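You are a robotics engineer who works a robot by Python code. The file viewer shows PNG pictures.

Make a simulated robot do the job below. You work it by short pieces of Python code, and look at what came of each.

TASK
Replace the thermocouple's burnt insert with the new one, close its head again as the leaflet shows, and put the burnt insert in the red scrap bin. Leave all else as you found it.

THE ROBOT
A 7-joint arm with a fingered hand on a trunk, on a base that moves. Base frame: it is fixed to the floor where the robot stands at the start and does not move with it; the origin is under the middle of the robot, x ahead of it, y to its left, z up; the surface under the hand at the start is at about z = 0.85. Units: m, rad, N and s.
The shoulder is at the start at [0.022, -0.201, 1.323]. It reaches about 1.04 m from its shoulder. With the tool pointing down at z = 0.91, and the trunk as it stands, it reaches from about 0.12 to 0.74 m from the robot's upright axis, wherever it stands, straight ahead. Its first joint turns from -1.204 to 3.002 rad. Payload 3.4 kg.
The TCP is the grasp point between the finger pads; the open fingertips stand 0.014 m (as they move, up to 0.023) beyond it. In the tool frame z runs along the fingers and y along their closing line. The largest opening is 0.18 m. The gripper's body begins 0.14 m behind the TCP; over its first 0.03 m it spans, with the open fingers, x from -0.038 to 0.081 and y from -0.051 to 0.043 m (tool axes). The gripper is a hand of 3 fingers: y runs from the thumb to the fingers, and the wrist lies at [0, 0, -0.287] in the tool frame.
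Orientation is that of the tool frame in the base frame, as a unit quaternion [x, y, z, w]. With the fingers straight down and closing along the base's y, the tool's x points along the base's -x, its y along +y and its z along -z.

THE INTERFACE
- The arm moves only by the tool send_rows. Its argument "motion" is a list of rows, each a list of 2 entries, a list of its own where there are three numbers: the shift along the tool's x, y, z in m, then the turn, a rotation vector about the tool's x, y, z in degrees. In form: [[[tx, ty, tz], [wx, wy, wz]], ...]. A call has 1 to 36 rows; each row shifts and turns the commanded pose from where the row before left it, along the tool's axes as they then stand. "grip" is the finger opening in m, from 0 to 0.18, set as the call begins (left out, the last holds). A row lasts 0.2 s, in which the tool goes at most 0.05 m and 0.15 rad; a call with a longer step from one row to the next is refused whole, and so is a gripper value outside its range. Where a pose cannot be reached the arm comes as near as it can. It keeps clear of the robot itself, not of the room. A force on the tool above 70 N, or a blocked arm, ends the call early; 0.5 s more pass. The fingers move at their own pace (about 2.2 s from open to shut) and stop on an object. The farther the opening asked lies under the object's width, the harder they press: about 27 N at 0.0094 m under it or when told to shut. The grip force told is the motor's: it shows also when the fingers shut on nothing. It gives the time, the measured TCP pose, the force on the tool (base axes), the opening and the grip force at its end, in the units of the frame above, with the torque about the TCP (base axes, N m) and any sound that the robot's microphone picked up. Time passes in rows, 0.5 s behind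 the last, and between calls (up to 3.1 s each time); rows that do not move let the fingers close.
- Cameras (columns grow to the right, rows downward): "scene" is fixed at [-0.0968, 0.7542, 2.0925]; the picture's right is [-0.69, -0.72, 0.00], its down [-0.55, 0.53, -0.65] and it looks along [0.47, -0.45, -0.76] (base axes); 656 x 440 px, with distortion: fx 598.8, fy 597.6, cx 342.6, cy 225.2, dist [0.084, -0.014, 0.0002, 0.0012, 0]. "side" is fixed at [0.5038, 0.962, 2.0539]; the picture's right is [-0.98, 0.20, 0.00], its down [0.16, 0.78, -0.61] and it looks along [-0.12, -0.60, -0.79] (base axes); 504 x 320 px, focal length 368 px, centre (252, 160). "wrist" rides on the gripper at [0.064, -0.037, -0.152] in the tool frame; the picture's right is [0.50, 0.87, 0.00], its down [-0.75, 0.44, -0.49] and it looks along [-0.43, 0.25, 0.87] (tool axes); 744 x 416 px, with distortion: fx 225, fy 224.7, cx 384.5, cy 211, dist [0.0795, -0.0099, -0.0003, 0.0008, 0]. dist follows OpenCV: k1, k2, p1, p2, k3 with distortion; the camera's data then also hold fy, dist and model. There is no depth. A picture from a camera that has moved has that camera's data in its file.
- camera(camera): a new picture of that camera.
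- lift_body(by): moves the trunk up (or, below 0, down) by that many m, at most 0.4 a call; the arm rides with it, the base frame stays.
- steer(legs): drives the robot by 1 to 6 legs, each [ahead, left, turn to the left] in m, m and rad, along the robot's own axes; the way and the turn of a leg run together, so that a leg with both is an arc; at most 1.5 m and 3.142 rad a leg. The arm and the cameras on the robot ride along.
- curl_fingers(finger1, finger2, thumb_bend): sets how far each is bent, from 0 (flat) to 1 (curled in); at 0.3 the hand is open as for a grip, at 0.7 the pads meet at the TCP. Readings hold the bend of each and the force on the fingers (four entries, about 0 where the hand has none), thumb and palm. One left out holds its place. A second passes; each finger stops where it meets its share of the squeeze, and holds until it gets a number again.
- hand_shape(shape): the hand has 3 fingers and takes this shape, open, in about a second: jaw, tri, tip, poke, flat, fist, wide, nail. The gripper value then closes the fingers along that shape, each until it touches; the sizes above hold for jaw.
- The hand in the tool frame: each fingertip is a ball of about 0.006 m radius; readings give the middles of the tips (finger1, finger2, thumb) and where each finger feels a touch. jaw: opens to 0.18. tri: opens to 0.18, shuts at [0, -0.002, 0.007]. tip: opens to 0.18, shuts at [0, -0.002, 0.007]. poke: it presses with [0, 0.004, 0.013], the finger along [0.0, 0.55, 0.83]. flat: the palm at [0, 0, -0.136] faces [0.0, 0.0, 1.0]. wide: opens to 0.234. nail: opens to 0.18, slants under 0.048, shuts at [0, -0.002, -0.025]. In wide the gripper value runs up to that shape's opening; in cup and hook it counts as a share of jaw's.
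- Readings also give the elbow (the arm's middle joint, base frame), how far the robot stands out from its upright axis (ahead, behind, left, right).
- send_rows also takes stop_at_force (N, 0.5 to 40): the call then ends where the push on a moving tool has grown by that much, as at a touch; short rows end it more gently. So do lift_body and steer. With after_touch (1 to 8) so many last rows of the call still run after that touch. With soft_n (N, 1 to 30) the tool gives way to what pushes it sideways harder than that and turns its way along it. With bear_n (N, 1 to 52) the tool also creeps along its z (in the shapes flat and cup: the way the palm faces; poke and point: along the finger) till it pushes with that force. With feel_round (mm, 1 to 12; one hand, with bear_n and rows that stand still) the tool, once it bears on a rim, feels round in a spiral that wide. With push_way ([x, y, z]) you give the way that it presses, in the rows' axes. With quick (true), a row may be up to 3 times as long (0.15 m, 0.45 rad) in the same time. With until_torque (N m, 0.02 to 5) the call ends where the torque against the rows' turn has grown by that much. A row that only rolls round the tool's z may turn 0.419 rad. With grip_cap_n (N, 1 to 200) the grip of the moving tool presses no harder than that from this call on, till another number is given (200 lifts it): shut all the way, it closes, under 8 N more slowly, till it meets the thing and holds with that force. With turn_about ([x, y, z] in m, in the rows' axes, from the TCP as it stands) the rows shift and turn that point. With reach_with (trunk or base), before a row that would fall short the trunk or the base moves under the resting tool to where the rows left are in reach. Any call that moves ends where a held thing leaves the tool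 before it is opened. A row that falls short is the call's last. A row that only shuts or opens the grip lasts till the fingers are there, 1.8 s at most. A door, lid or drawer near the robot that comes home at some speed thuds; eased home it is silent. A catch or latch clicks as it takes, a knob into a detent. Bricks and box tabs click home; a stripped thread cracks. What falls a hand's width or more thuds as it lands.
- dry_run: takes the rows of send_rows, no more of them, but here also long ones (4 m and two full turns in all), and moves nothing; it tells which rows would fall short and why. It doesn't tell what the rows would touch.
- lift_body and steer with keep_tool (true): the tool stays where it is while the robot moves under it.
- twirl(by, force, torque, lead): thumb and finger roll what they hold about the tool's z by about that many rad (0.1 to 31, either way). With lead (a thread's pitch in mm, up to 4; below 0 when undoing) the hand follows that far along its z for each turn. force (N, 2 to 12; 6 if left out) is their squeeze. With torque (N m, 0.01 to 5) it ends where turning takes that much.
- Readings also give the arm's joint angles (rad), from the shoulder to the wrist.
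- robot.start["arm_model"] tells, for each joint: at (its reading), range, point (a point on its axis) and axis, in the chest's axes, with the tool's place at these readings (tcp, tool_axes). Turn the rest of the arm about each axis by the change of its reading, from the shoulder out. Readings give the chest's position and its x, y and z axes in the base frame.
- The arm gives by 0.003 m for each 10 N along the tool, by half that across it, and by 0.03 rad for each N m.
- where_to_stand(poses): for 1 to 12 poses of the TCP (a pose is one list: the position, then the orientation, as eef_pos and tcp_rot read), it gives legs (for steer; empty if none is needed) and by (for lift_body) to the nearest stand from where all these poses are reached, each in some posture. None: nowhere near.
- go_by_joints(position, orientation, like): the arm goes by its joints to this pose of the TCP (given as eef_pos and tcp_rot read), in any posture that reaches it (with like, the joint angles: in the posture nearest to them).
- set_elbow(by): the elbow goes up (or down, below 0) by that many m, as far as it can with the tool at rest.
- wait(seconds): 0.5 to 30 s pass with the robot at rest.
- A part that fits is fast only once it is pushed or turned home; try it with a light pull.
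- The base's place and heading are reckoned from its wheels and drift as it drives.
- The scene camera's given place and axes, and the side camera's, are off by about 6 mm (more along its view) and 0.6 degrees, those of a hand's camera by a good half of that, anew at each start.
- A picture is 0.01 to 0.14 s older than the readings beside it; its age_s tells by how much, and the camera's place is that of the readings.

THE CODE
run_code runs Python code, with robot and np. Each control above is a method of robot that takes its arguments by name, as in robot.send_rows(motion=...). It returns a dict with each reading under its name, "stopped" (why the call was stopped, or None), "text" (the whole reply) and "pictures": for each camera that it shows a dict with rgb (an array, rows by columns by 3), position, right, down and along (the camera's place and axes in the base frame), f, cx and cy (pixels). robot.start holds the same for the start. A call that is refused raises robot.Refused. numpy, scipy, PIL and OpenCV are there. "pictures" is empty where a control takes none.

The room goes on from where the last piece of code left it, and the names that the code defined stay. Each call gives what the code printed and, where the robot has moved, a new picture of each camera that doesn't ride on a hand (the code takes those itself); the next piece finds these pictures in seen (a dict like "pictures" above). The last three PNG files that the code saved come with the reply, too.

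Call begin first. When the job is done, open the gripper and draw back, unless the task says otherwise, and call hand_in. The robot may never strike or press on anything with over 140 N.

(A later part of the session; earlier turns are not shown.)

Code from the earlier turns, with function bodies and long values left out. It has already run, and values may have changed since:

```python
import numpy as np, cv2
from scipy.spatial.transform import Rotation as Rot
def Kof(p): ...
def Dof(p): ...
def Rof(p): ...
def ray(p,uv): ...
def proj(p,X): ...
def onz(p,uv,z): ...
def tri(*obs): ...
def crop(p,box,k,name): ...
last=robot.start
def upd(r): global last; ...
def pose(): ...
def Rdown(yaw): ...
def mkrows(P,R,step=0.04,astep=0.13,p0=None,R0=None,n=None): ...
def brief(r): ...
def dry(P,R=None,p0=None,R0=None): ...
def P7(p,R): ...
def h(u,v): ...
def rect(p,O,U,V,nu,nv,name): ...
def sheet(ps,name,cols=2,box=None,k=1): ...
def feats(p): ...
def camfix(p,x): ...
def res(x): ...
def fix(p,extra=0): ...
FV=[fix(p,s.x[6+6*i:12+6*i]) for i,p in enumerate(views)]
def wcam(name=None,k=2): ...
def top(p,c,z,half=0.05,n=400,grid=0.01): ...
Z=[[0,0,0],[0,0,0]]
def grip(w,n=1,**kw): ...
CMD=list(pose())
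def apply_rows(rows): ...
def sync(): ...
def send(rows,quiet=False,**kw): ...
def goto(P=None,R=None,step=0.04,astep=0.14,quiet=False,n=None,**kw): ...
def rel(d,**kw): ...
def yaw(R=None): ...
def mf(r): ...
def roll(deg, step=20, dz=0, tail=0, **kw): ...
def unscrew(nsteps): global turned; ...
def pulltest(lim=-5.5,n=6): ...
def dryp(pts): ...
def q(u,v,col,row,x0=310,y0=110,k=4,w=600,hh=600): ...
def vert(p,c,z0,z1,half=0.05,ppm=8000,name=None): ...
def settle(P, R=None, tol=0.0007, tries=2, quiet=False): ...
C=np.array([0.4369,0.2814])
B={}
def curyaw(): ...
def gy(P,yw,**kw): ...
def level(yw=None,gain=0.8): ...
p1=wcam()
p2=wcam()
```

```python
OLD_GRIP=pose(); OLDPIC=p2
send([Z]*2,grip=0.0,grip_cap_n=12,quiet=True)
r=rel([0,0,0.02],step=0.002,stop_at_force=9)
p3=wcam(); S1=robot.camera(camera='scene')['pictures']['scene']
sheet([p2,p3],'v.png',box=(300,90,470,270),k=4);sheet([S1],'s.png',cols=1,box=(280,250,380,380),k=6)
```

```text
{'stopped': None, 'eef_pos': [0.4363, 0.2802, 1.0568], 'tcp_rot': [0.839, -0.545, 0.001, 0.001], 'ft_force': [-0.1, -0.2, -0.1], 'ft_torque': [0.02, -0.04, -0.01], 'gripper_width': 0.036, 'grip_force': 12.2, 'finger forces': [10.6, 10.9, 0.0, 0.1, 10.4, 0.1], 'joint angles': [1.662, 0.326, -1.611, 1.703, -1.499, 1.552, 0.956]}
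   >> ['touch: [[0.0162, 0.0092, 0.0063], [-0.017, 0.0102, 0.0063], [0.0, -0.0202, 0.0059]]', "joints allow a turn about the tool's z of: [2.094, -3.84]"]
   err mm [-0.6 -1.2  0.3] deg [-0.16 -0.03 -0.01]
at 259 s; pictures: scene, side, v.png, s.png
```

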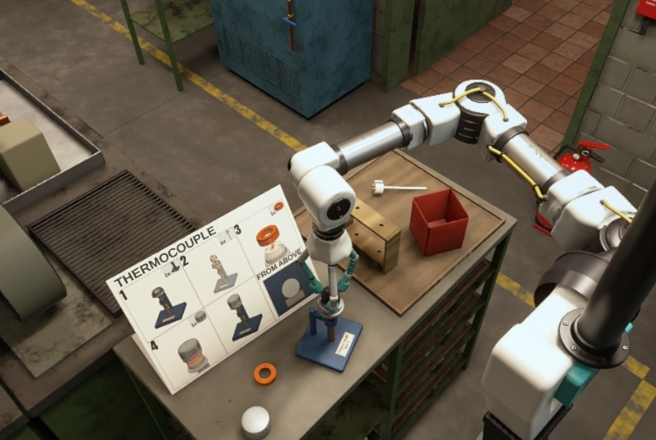

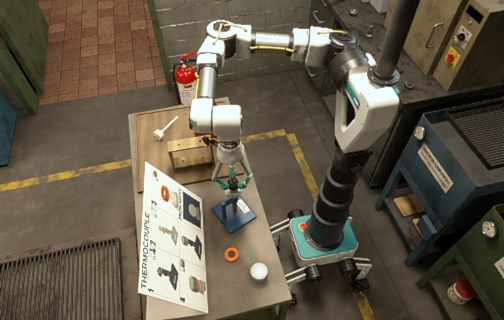

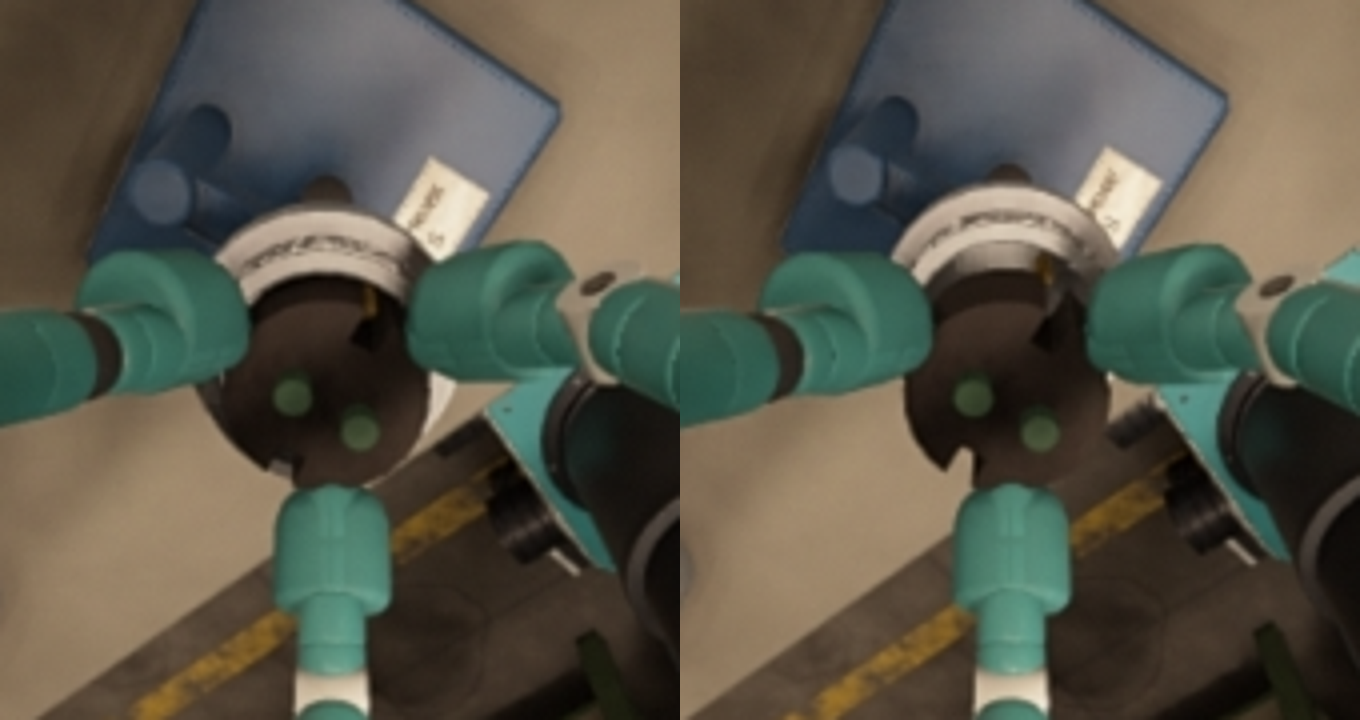

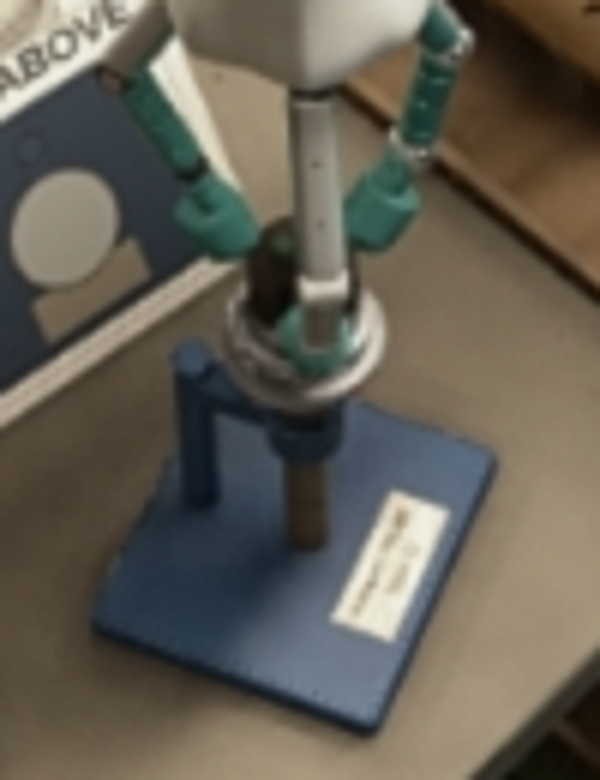

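```python
dryp([([C[0],C[1],1.22],Rdown(114))])
for z in (1.10,1.14,1.18,1.215):
    r=goto([C[0],C[1],z],step=0.005,stop_at_force=4)
    if r['stopped']: break
p3=wcam(); S1=robot.camera(camera='scene')['pictures']['scene']
sheet([p3],'v.png',cols=1,box=(300,70,470,270),k=4);sheet([S1],'s.png',cols=1,box=(280,200,380,380),k=6)
```

```text
every row is in reach
fingertips at the last pose, as now bent (base frame): [[0.433, 0.259, 1.213], [0.417, 0.295, 1.213], [0.457, 0.291, 1.214]]
{'stopped': None, 'eef_pos': [0.4354, 0.2818, 1.099], 'tcp_rot': [0.839, -0.545, 0.0, 0.002], 'ft_force': [-0.7, -0.1, -1.9], 'ft_torque': [0.02, -0.02, 0.0], 'gripper_width': 0.0359, 'grip_force': 12.0, 'finger forces': [10.7, 10.8, 0.1, 0.1, 10.2, 0.0], 'joint angles': [1.714, 0.323, -1.567, 1.691, -1.442, 1.606, 0.951]}
   >> ['touch: [[0.0159, 0.0086, 0.007], [-0.0177, 0.0092, 0.0064], [0.0001, -0.0187, 0.0063]]', "joints allow a turn about the tool's z of: [2.094, -3.84]"]
   err mm [-1.5  0.4 -1. ] deg [-0.19  0.12 -0.01]
{'stopped': None, 'eef_pos': [0.436, 0.281, 1.1385], 'tcp_rot': [0.839, -0.545, 0.001, 0.001], 'ft_force': [0.7, -0.9, -1.0], 'ft_torque': [0.06, -0.03, -0.01], 'gripper_width': 0.0359, 'grip_force': 12.0, 'finger forces': [10.7, 10.9, 0.0, 0.0, 10.2, 0.0], 'joint angles': [1.765, 0.323, -1.527, 1.672, -1.389, 1.658, 0.942]}
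   >> ['touch: [[0.0162, 0.0087, 0.0067], [-0.0163, 0.0097, 0.0076], [-0.0004, -0.019, 0.0054]]', "joints allow a turn about the tool's z of: [2.094, -3.84]"]
   err mm [-0.9 -0.4 -1.5] deg [-0.16 -0.03 -0.01]
{'stopped': None, 'eef_pos': [0.4362, 0.2798, 1.1794], 'tcp_rot': [0.838, -0.545, 0.0, 0.002], 'ft_force': [-0.6, 0.6, -1.4], 'ft_torque': [0.01, -0.04, -0.02], 'gripper_width': 0.0361, 'grip_force': 11.5, 'finger forces': [11.0, 11.5, 0.0, 0.1, 10.1, 0.1], 'joint angles': [1.813, 0.312, -1.491, 1.634, -1.34, 1.71, 0.929]}
   >> ['touch: [[0.016, 0.0105, 0.008], [-0.0169, 0.0107, 0.0073], [0.0, -0.019, 0.0062]]', "joints allow a turn about the tool's z of: [2.094, -3.84]"]
   err mm [-0.7 -1.6 -0.6] deg [-0.19  0.12 -0.08]
{'stopped': None, 'eef_pos': [0.4359, 0.2813, 1.215], 'tcp_rot': [0.839, -0.545, 0.001, 0.001], 'ft_force': [0.3, 0.3, -0.8], 'ft_torque': [0.02, -0.02, -0.04], 'gripper_width': 0.0361, 'grip_force': 11.7, 'finger forces': [11.0, 11.5, 0.0, 0.1, 10.0, 0.0], 'joint angles': [1.861, 0.298, -1.459, 1.592, -1.299, 1.758, 0.915]}
   >> ['touch: [[0.0164, 0.0095, 0.0069], [-0.017, 0.0109, 0.0076], [0.0006, -0.0199, 0.0059]]', "joints allow a turn about the tool's z of: [2.618, -3.84]"]
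   err mm [-1.  -0.1  0. ] deg [-0.16 -0.03 -0.01]
at 268 s; pictures: scene, side, v.png, s.png
```

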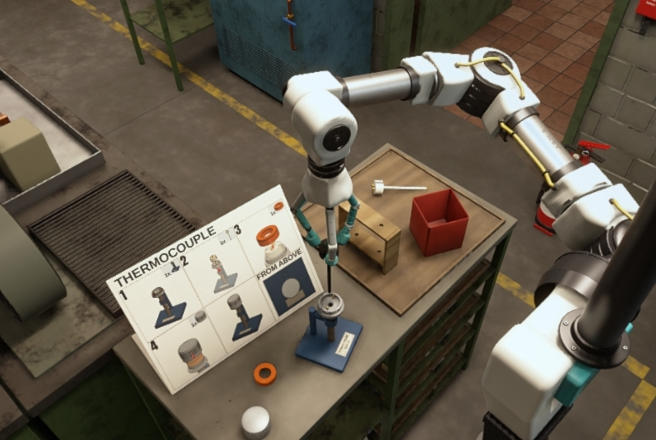

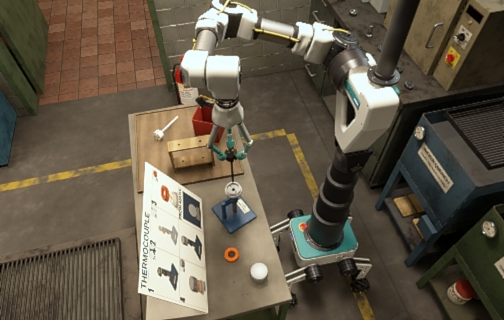

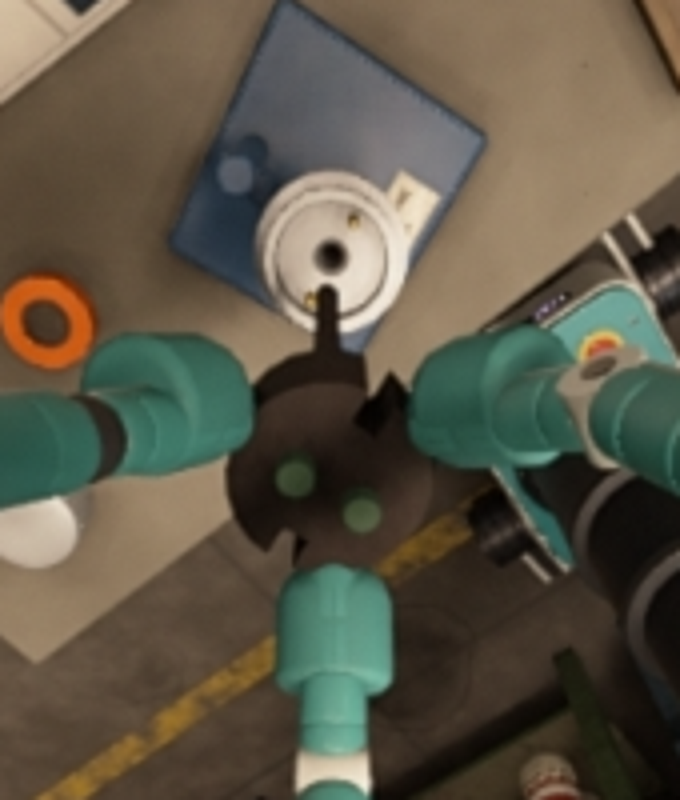

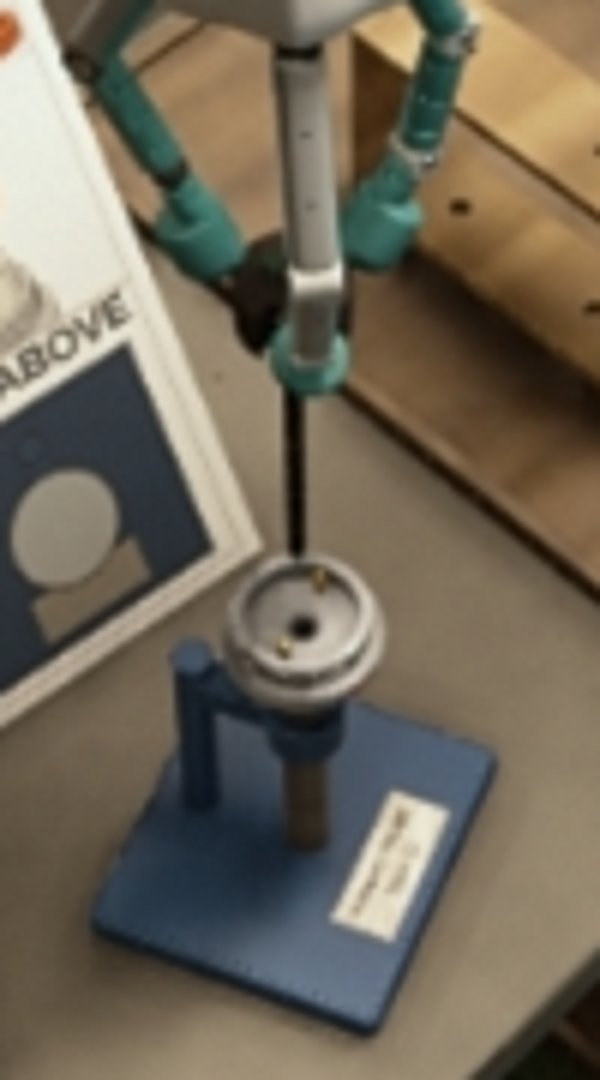

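```python
HOLE_PIC=p3
gy([0.46,0.05,1.20],114,step=0.03,quiet=True); K0=wcam()
gy([0.473,-0.128,1.17],114,step=0.03); K1=wcam('w1.png')
gy([0.473,-0.128,1.17],200,step=0.03); K2=wcam('w2.png')
```

```text
{'stopped': None, 'eef_pos': [0.471, -0.1294, 1.1693], 'tcp_rot': [0.839, -0.545, 0.0, 0.002], 'ft_force': [0.5, 0.2, -1.9], 'ft_torque': [0.01, 0.03, -0.01], 'gripper_width': 0.0364, 'grip_force': 11.8, 'finger forces': [11.3, 11.0, 0.0, 0.0, 10.4, 0.0], 'joint angles': [1.744, 1.19, -1.429, 1.707, -1.475, 1.855, 0.115]}
   >> ['touch: [[0.0161, 0.0101, 0.0076], [-0.0176, 0.0103, 0.0067], [0.0008, -0.0192, 0.0061]]', "joints allow a turn about the tool's z of: [2.793, -2.967]"]
   err mm [-2.  -1.4 -0.7] deg [-0.19  0.12 -0.01]
{'stopped': None, 'eef_pos': [0.4714, -0.1277, 1.1703], 'tcp_rot': [0.985, 0.174, 0.0, 0.0], 'ft_force': [0.0, -0.1, -0.3], 'ft_torque': [0.01, 0.02, 0.0], 'gripper_width': 0.0365, 'grip_force': 12.5, 'finger forces': [11.0, 11.5, 0.1, 0.1, 10.2, 0.1], 'joint angles': [1.677, 1.187, -1.358, 1.703, -1.496, 1.869, -1.388]}
   >> ['touch: [[0.0169, 0.0095, 0.0068], [-0.017, 0.0103, 0.0065], [0.0003, -0.0187, 0.0061]]', "joints allow a turn about the tool's z of: [4.363, -1.571]"]
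   err mm [-1.6  0.3  0.3] deg [-0.    0.    0.04]
at 275 s; pictures: scene, side, w1.png, w2.png
```

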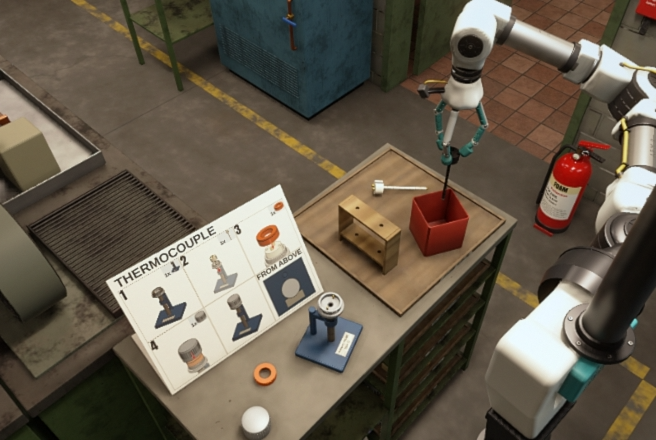

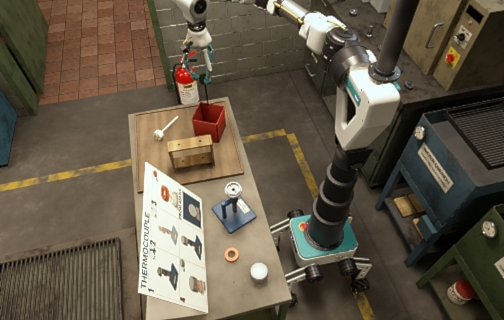

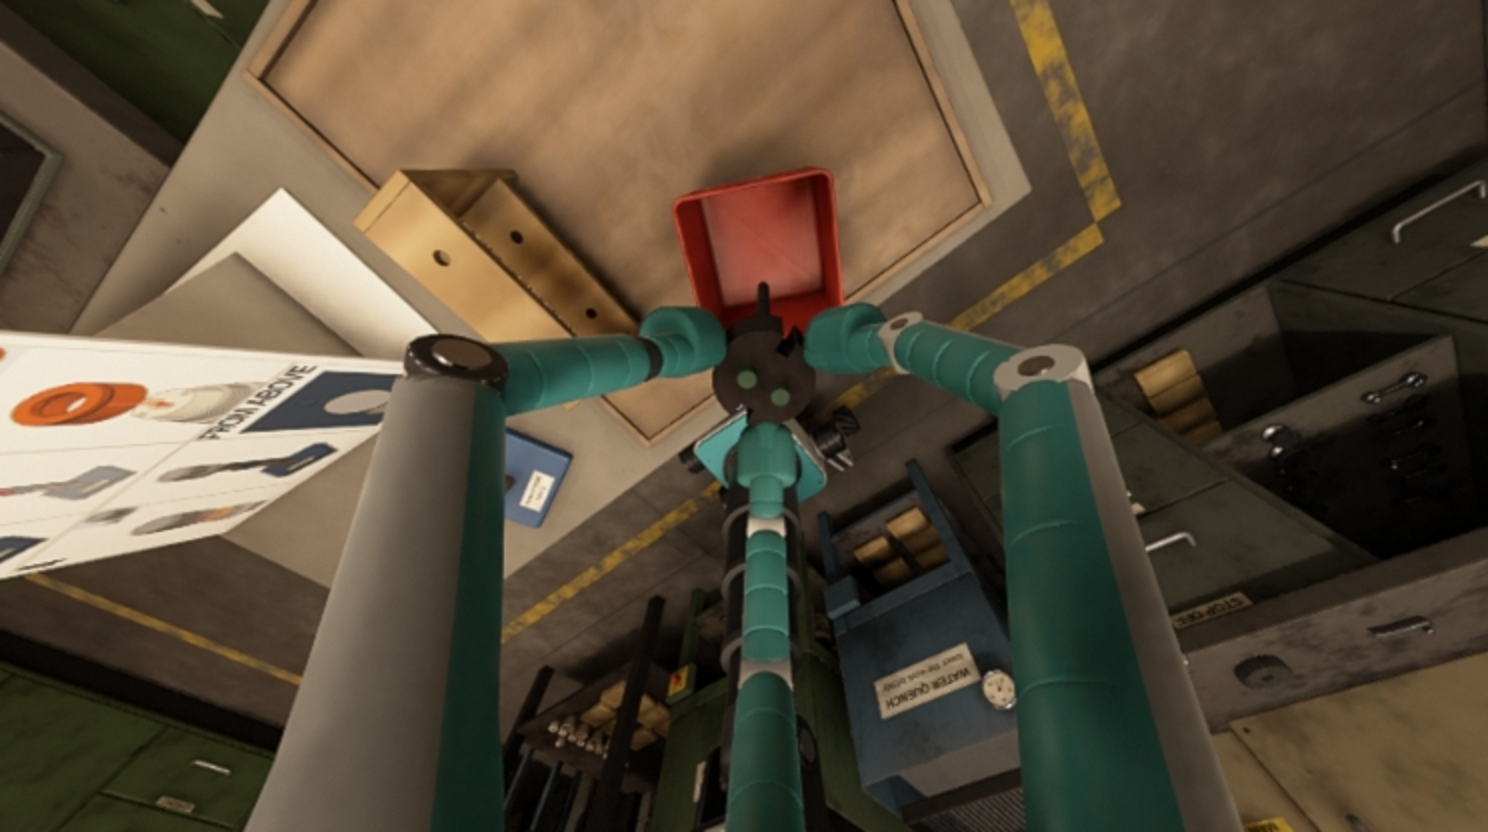

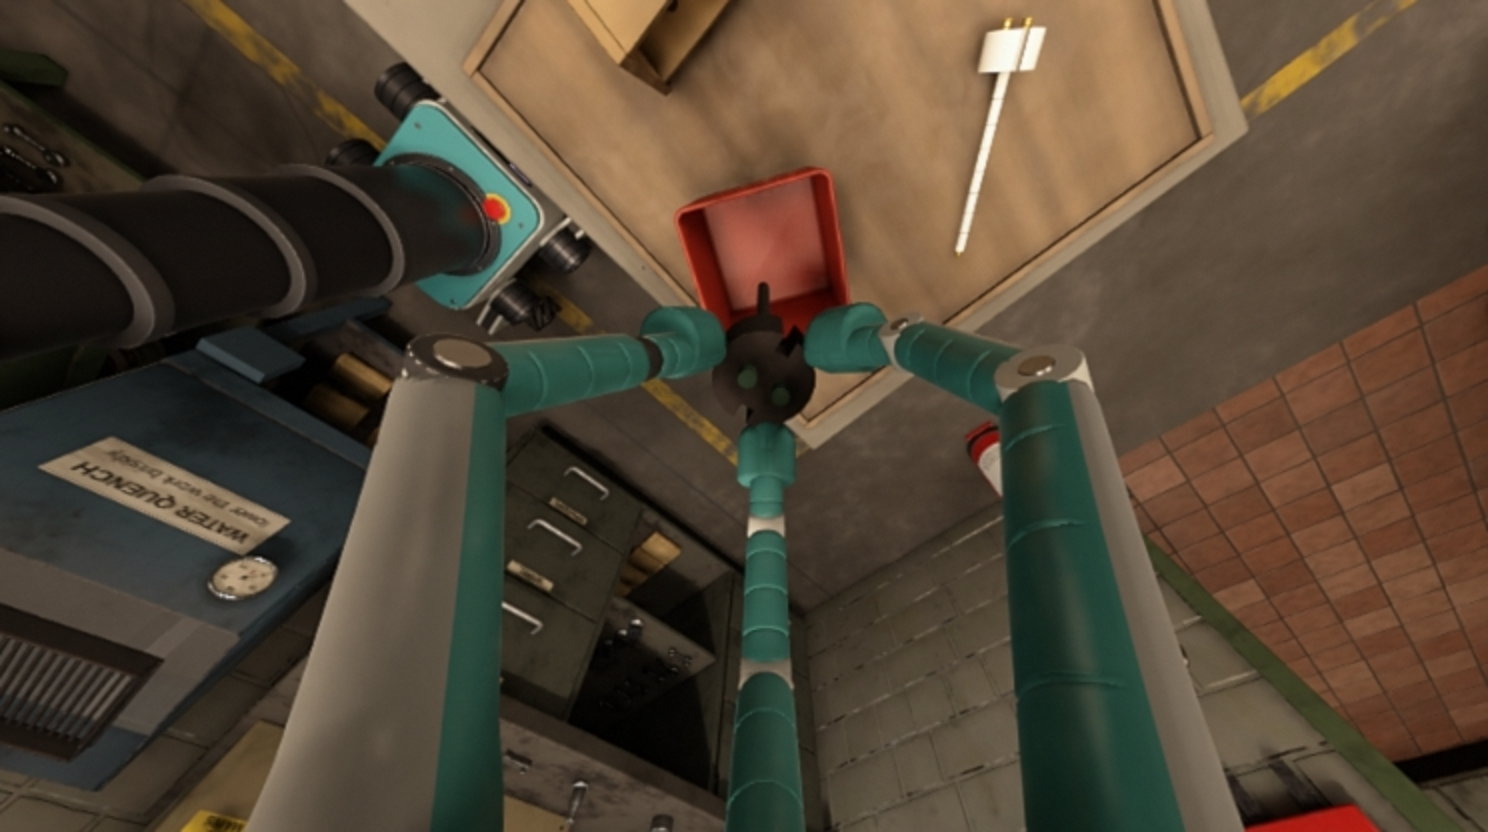

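```python
print(tri((K1,h(672,199)),(K2,h(828,164)),(FV[0],h(705,318)),(FV[1],h(392,109))))
print(tri((K1,h(833,165)),(FV[0],h(617,203))))
print(tri((K2,h(673,209)),(FV[0],h(810,241))))
print(onz(FV[0],h(728,103),0.98))
sheet([top(p,(0.473,-0.128),0.98,half=0.09,n=540) for p in (FV[0],K1,K2)],'t.png',cols=3)
```

```text
(array([ 0.5448, -0.1051,  0.9744]), [0.0008, 0.0011, 0.0007, 0.0008])
(array([ 0.498 , -0.2026,  0.9756]), [0.0021, 0.0021])
(array([ 0.4468, -0.0574,  0.9655]), [0.0001, 0.0001])
[ 0.4018 -0.1552  0.98  ]
at 275 s; pictures: t.png
```

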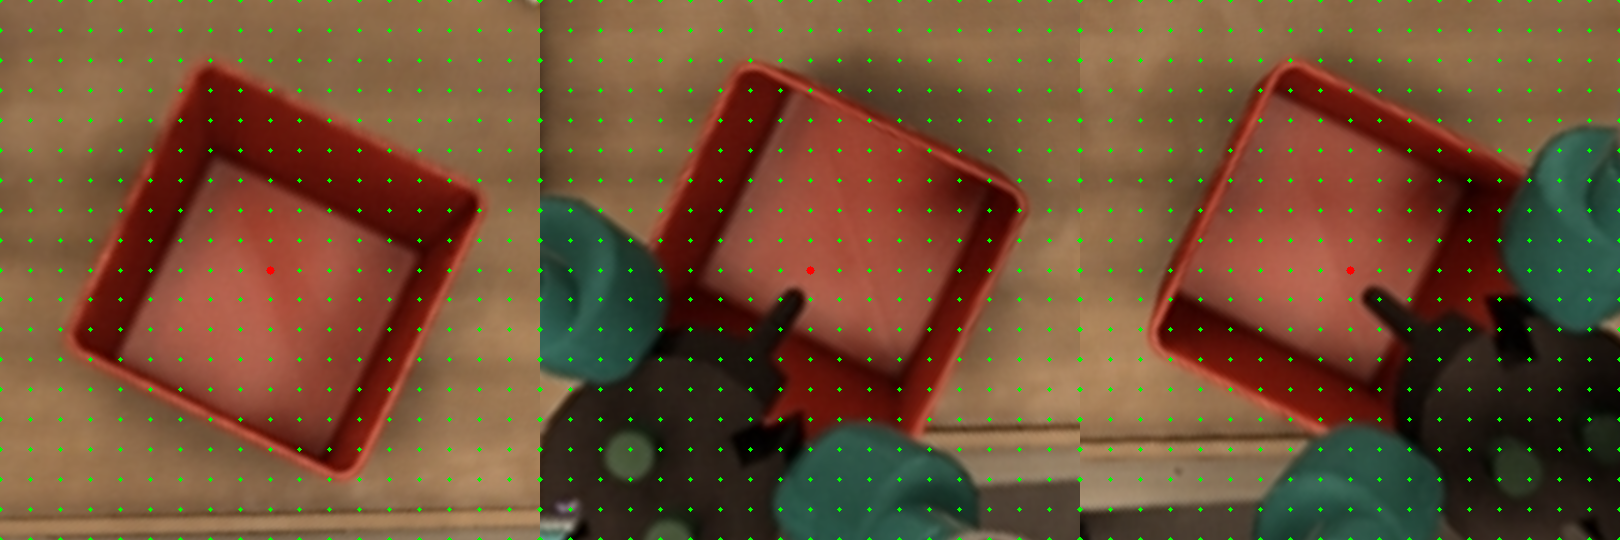

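```python
BC=np.array([0.473,-0.130]); a=np.radians(19); dirc=np.array([np.cos(a),np.sin(a),0])
ax=np.cross([0,0,-1],dirc)
Rt=Rot.from_rotvec(ax*np.radians(25))*Rdown(109)
print(Rt.apply([0,0,1]))
tipxy=BC+0.056*dirc[:2]
def tcp_for(tip,R,L=0.158): return np.array(tip)-R.apply([0,0,L])
gy(None,109,quiet=True)
dryp([(tcp_for([*tipxy,1.0],Rt),Rt),(tcp_for([*tipxy,0.86],Rt),Rt)])
goto(tcp_for([*tipxy,1.0],Rt),Rt,astep=0.08)
goto(tcp_for([*tipxy,0.89],Rt),Rt,step=0.01,stop_at_force=3)
p1=wcam('w1.png')
```

```text
[ 0.3996  0.1376 -0.9063]
every row is in reach
fingertips at the last pose, as now bent (base frame): [[0.461, -0.155, 0.993], [0.448, -0.118, 0.993], [0.484, -0.127, 1.008]]
{'stopped': None, 'eef_pos': [0.4618, -0.1331, 1.145], 'tcp_rot': [0.793, -0.568, 0.128, -0.177], 'ft_force': [0.0, 0.3, 0.0], 'ft_torque': [0.01, 0.01, 0.02], 'gripper_width': 0.0364, 'grip_force': 11.5, 'finger forces': [11.1, 11.3, 0.0, 0.0, 10.4, 0.1], 'joint angles': [1.478, 1.573, -1.271, 2.066, -1.559, 1.318, 0.175]}
   >> ['touch: [[0.0163, 0.0109, 0.0069], [-0.0169, 0.0095, 0.0071], [0.0003, -0.0202, 0.0064]]', "joints allow a turn about the tool's z of: [2.793, -3.142]"]
   err mm [-1.   0.4  1.8] deg [-0.03 -0.27 -0.25]
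{'stopped': None, 'eef_pos': [0.4622, -0.1328, 1.0328], 'tcp_rot': [0.793, -0.568, 0.128, -0.176], 'ft_force': [-0.7, 0.2, -1.0], 'ft_torque': [0.01, 0.01, 0.0], 'gripper_width': 0.0364, 'grip_force': 12.7, 'finger forces': [10.9, 11.6, 0.0, 0.1, 10.9, 0.0], 'joint angles': [1.29, 1.58, -1.396, 2.073, -1.716, 1.042, 0.197]}
   >> ['touch: [[0.016, 0.0095, 0.0073], [-0.0175, 0.0098, 0.0068], [0.0005, -0.0209, 0.0065]]', "joints allow a turn about the tool's z of: [2.793, -3.142]"]
   err mm [-0.6  0.7 -0.4] deg [-0.12 -0.2  -0.26]
at 285 s; pictures: scene, side, w1.png
```

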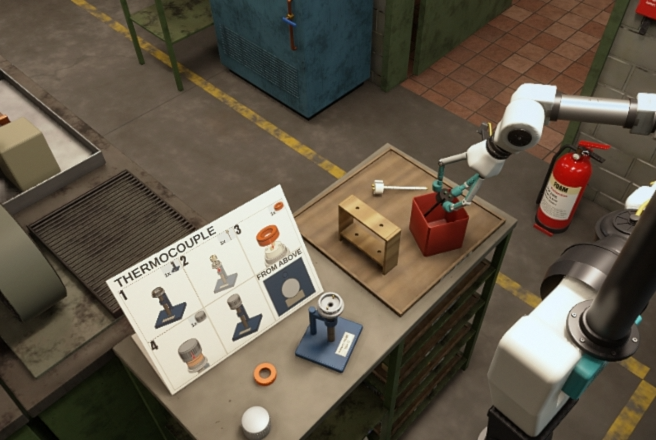

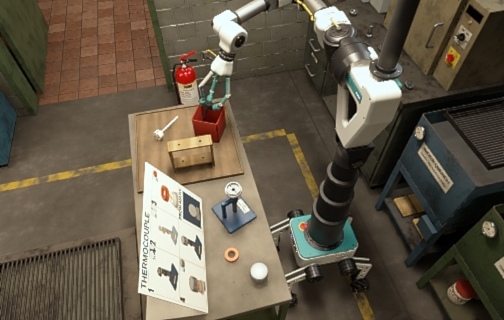

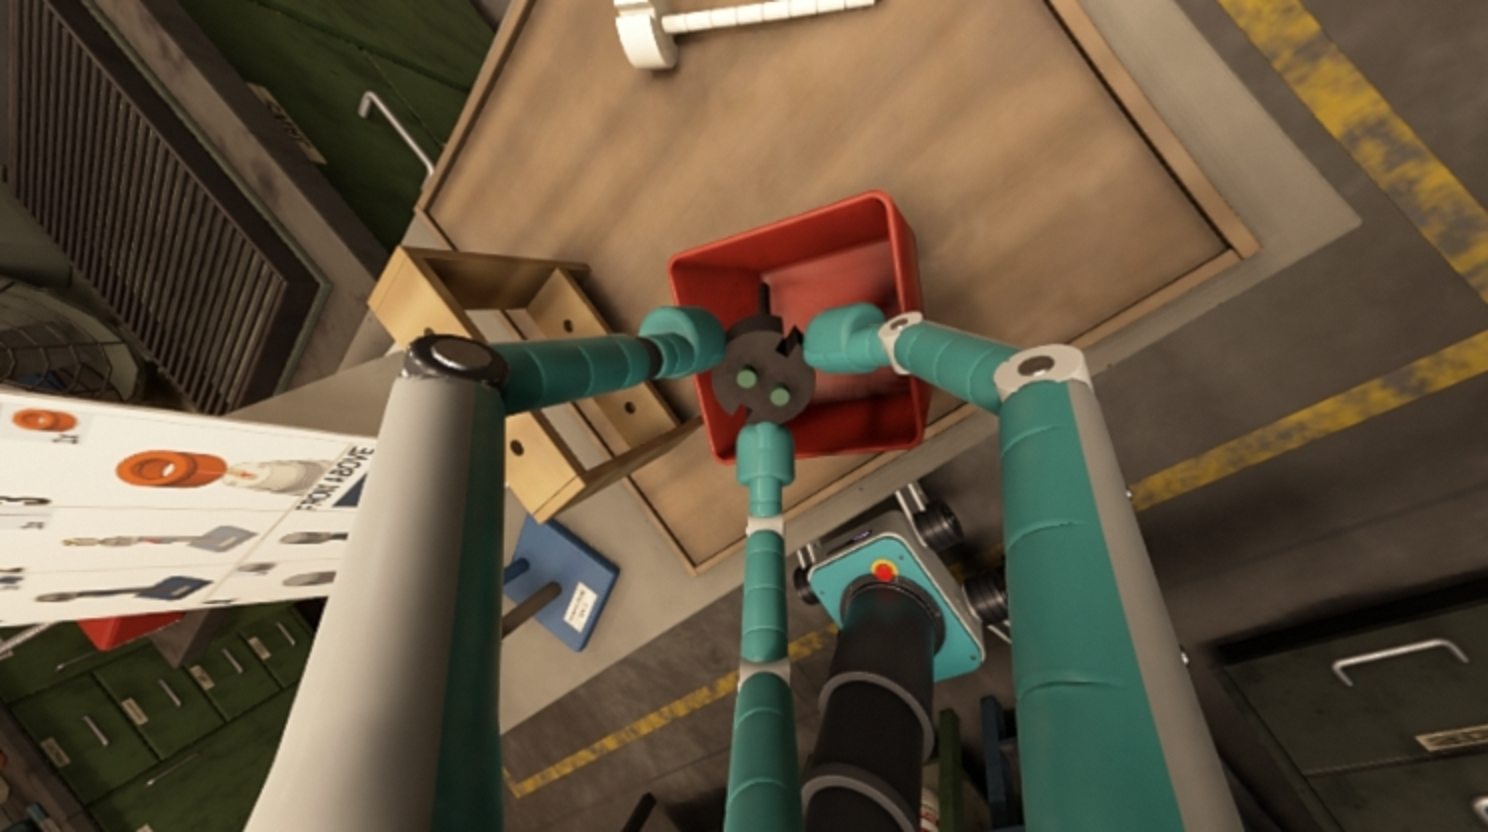

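```python
r=goto(tcp_for([*tipxy,0.858],Rt),Rt,step=0.002,stop_at_force=2)
p1=wcam('w1.png')
S1=robot.camera(camera='scene')['pictures']['scene'];sheet([S1],'s.png',cols=1,box=(390,140,510,270),k=6)
```

```text
resync [-0.0005 -0.0016  0.0047] [-0.0035 -0.0049 -0.0038]
{'stopped': "stopped in row 16: the force on the tool changed by as much as was asked; the commanded pose now lies on the row's line, as far along as the tool got", 'eef_pos': [0.4623, -0.1351, 1.0059], 'tcp_rot': [0.794, -0.568, 0.129, -0.176], 'ft_force': [-0.7, 0.5, 0.8], 'ft_torque': [-0.01, -0.05, 0.01], 'gripper_width': 0.0365, 'grip_force': 11.7, 'finger forces': [10.8, 11.5, 0.0, 0.0, 11.6, 0.0], 'joint angles': [1.244, 1.571, -1.422, 2.058, -1.752, 0.979, 0.201]}
   >> ['touch: [[0.016, 0.0098, 0.0065], [-0.0169, 0.0095, 0.0065], [0.0006, -0.0202, 0.006]]', "joints allow a turn about the tool's z of: [2.793, -3.142]", "stopped in row 16: the force on the tool changed by as much as was asked; the commanded pose now lies on the row's line, as far along as the tool got"]
   err mm [-0.5 -1.6  4.7] deg [-0.2  -0.28 -0.22]
at 289 s; pictures: scene, side, w1.png, s.png
```

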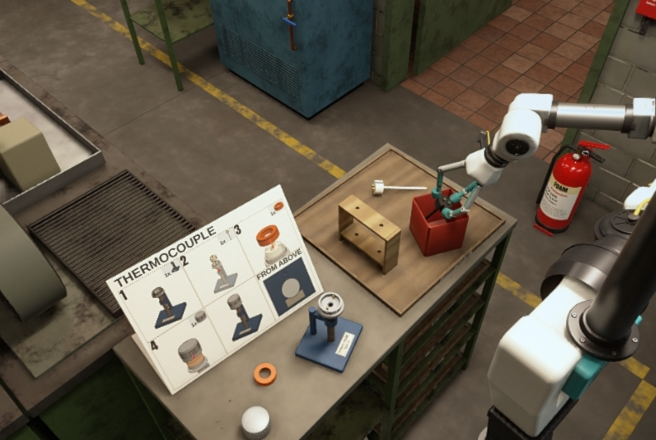

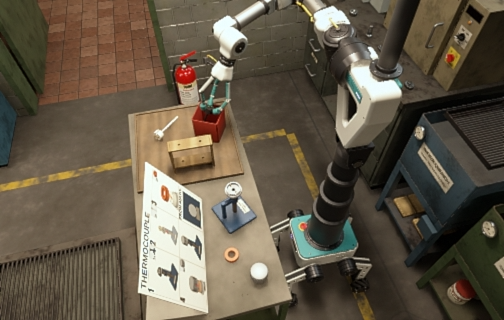

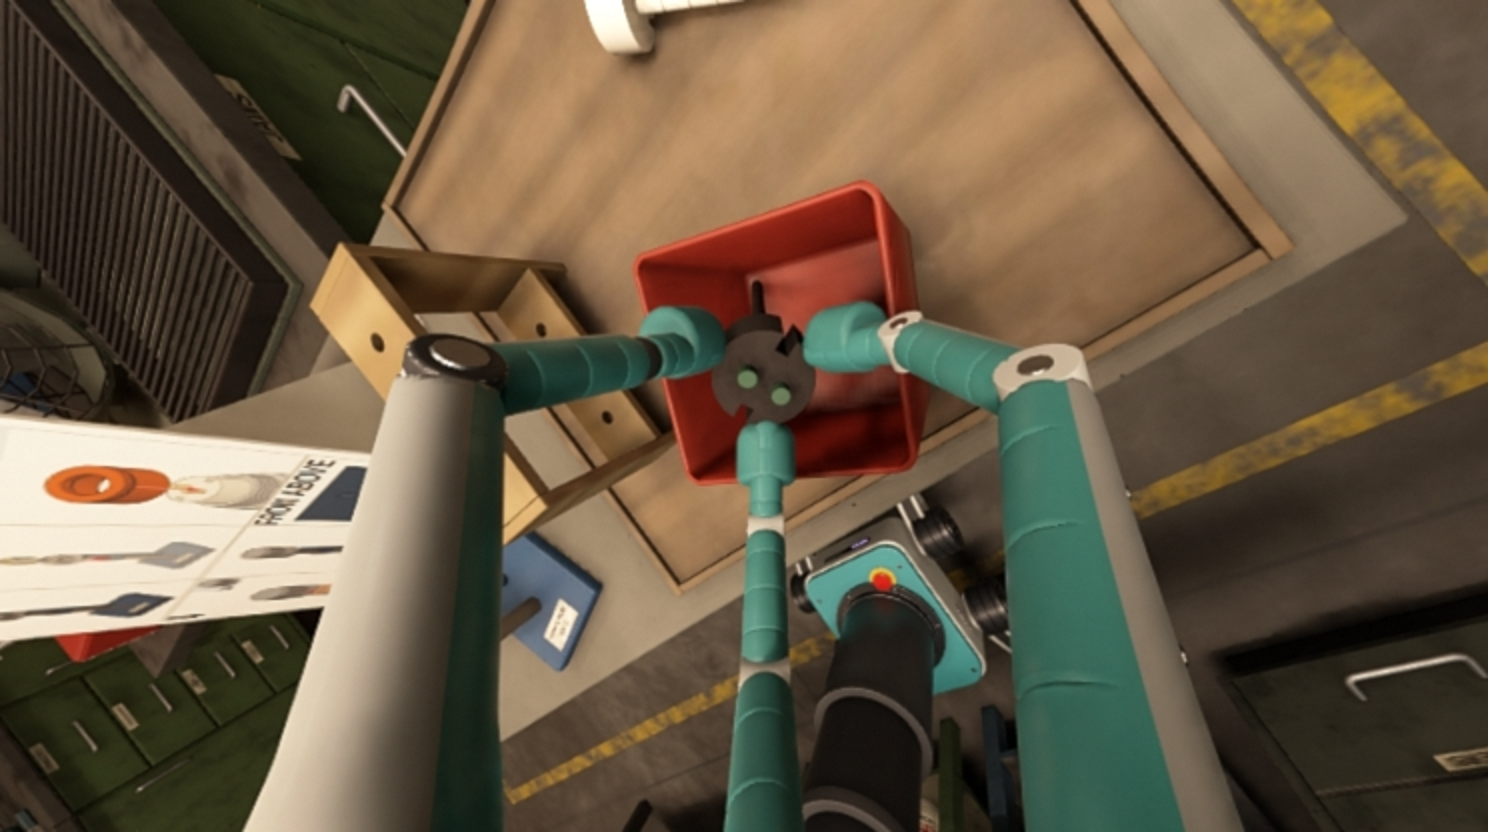

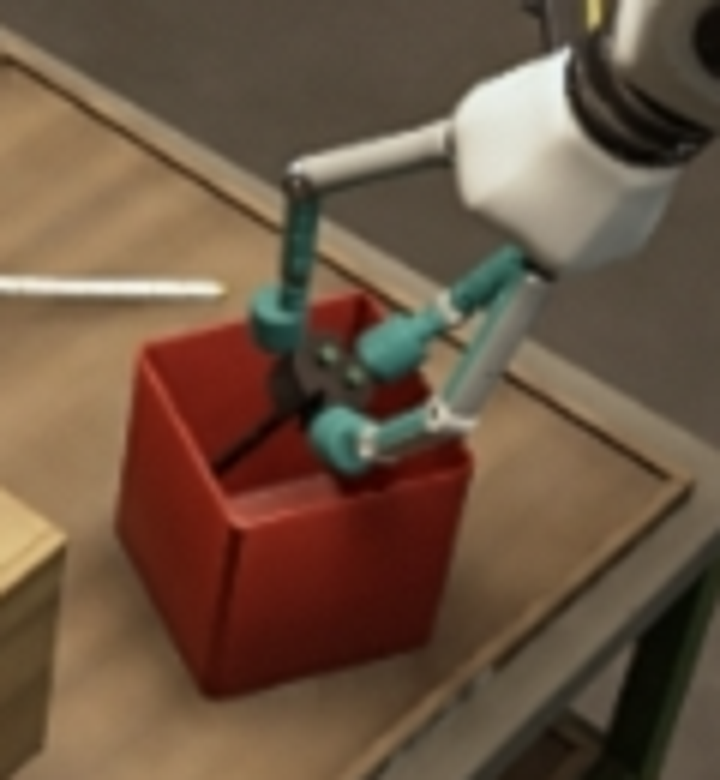

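```python
r=send([Z]*5,grip=0.06)
p1=wcam()
r=rel([-0.005,0,0.06],step=0.01)
p2=wcam()
sheet([p1,p2],'v.png',box=(280,70,500,270),k=3)
S1=robot.camera(camera='scene')['pictures']['scene'];D1=robot.camera(camera='side')['pictures']['side']
sheet([S1],'s.png',cols=1,box=(390,140,510,270),k=6)
```

```text
{'stopped': None, 'eef_pos': [0.4626, -0.1346, 1.0057], 'tcp_rot': [0.794, -0.568, 0.127, -0.175], 'ft_force': [0.6, -0.3, -0.4], 'ft_torque': [0.0, 0.0, -0.04], 'gripper_width': 0.0601, 'grip_force': 0.0, 'finger forces': [0.0, 0.0, 0.1, 0.0, 0.0, 0.0], 'joint angles': [1.246, 1.567, -1.422, 2.058, -1.752, 0.981, 0.202]}
   >> ['mean force: [-0.12, 0.05, -0.11]', "joints allow a turn about the tool's z of: [2.793, -3.142]"]
   err mm [ 0.3  0.5 -0.2] deg [0.04 0.25 0.03]
{'stopped': None, 'eef_pos': [0.4576, -0.1349, 1.0664], 'tcp_rot': [0.794, -0.568, 0.127, -0.175], 'ft_force': [-0.5, 0.0, 0.8], 'ft_torque': [0.01, 0.01, -0.03], 'gripper_width': 0.0601, 'grip_force': 0.1, 'finger forces': [0.1, 0.0, 0.1, 0.1, 0.0, 0.0], 'joint angles': [1.319, 1.604, -1.311, 2.093, -1.648, 1.138, 0.178]}
   >> ["joints allow a turn about the tool's z of: [2.793, -3.142]"]
   err mm [0.3 0.2 0.5] deg [0.04 0.25 0.03]
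at 293 s; pictures: scene, side, v.png, s.png
```

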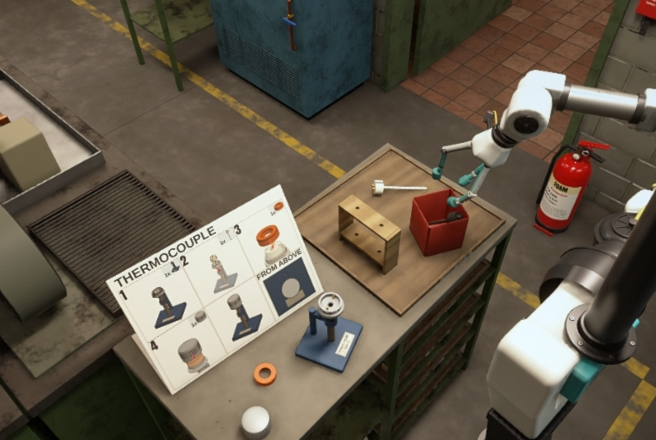

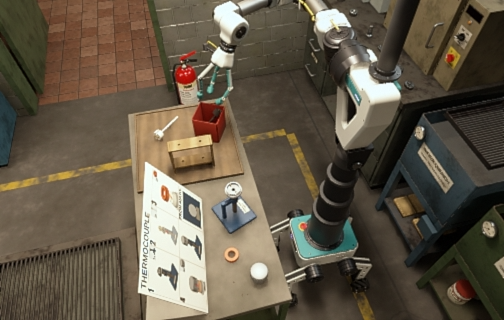

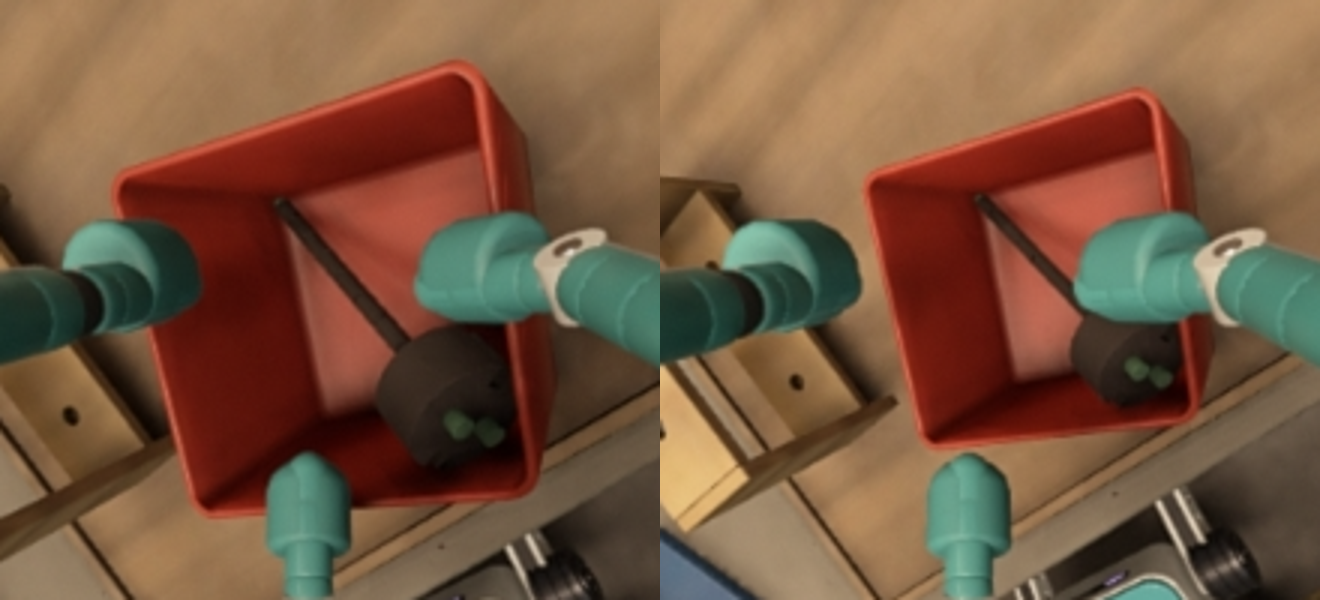

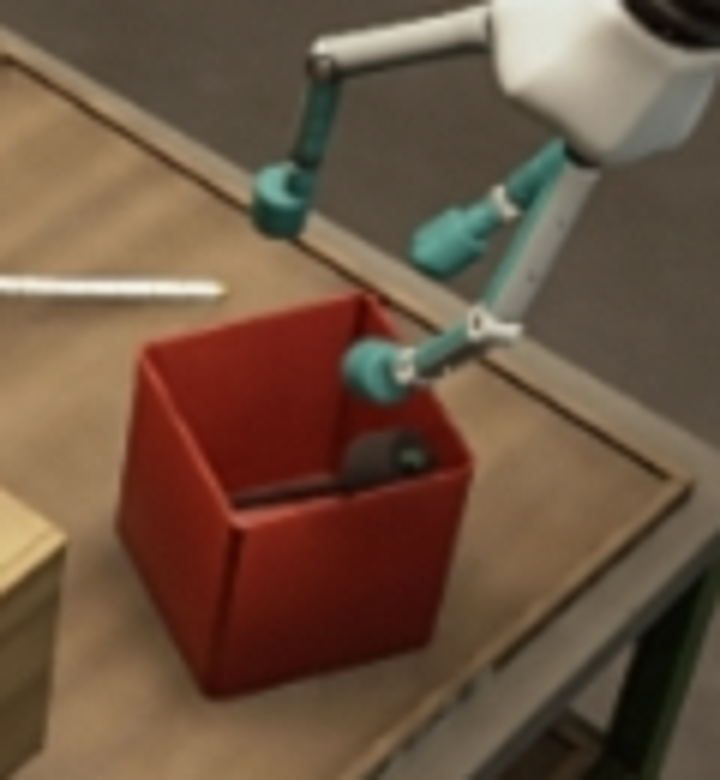

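```python
goto([0.46,-0.1,1.12],Rdown(109),quiet=True)
gy([C[0],C[1],1.1],84,quiet=True,grip=0.09)
E={}
for yw in (84,174,264):
    gy([C[0],C[1],1.02],yw,quiet=(yw!=264),step=0.02)
    E[yw]=wcam()
sheet(list(E.values()),'v.png',cols=3,box=(335,140,435,230),k=6)
sheet([top(p,C,1.009,half=0.035,n=560) for p in E.values()],'t.png',cols=3)
```

```text
{'stopped': None, 'eef_pos': [0.4363, 0.2821, 1.0214], 'tcp_rot': [0.741, 0.672, 0.0, -0.001], 'ft_force': [-0.5, 0.3, 0.5], 'ft_torque': [-0.01, -0.04, -0.01], 'gripper_width': 0.0896, 'grip_force': 0.1, 'finger forces': [0.0, 0.0, 0.0, 0.0, 0.0, 0.0], 'joint angles': [1.51, 0.325, -1.538, 1.702, -1.634, 1.592, -1.669]}
   >> ["joints allow a turn about the tool's z of: [4.712, -1.222]"]
   err mm [-0.6  0.7  1.4] deg [0.09 0.08 0.41]
at 305 s; pictures: scene, side, v.png, t.png
```

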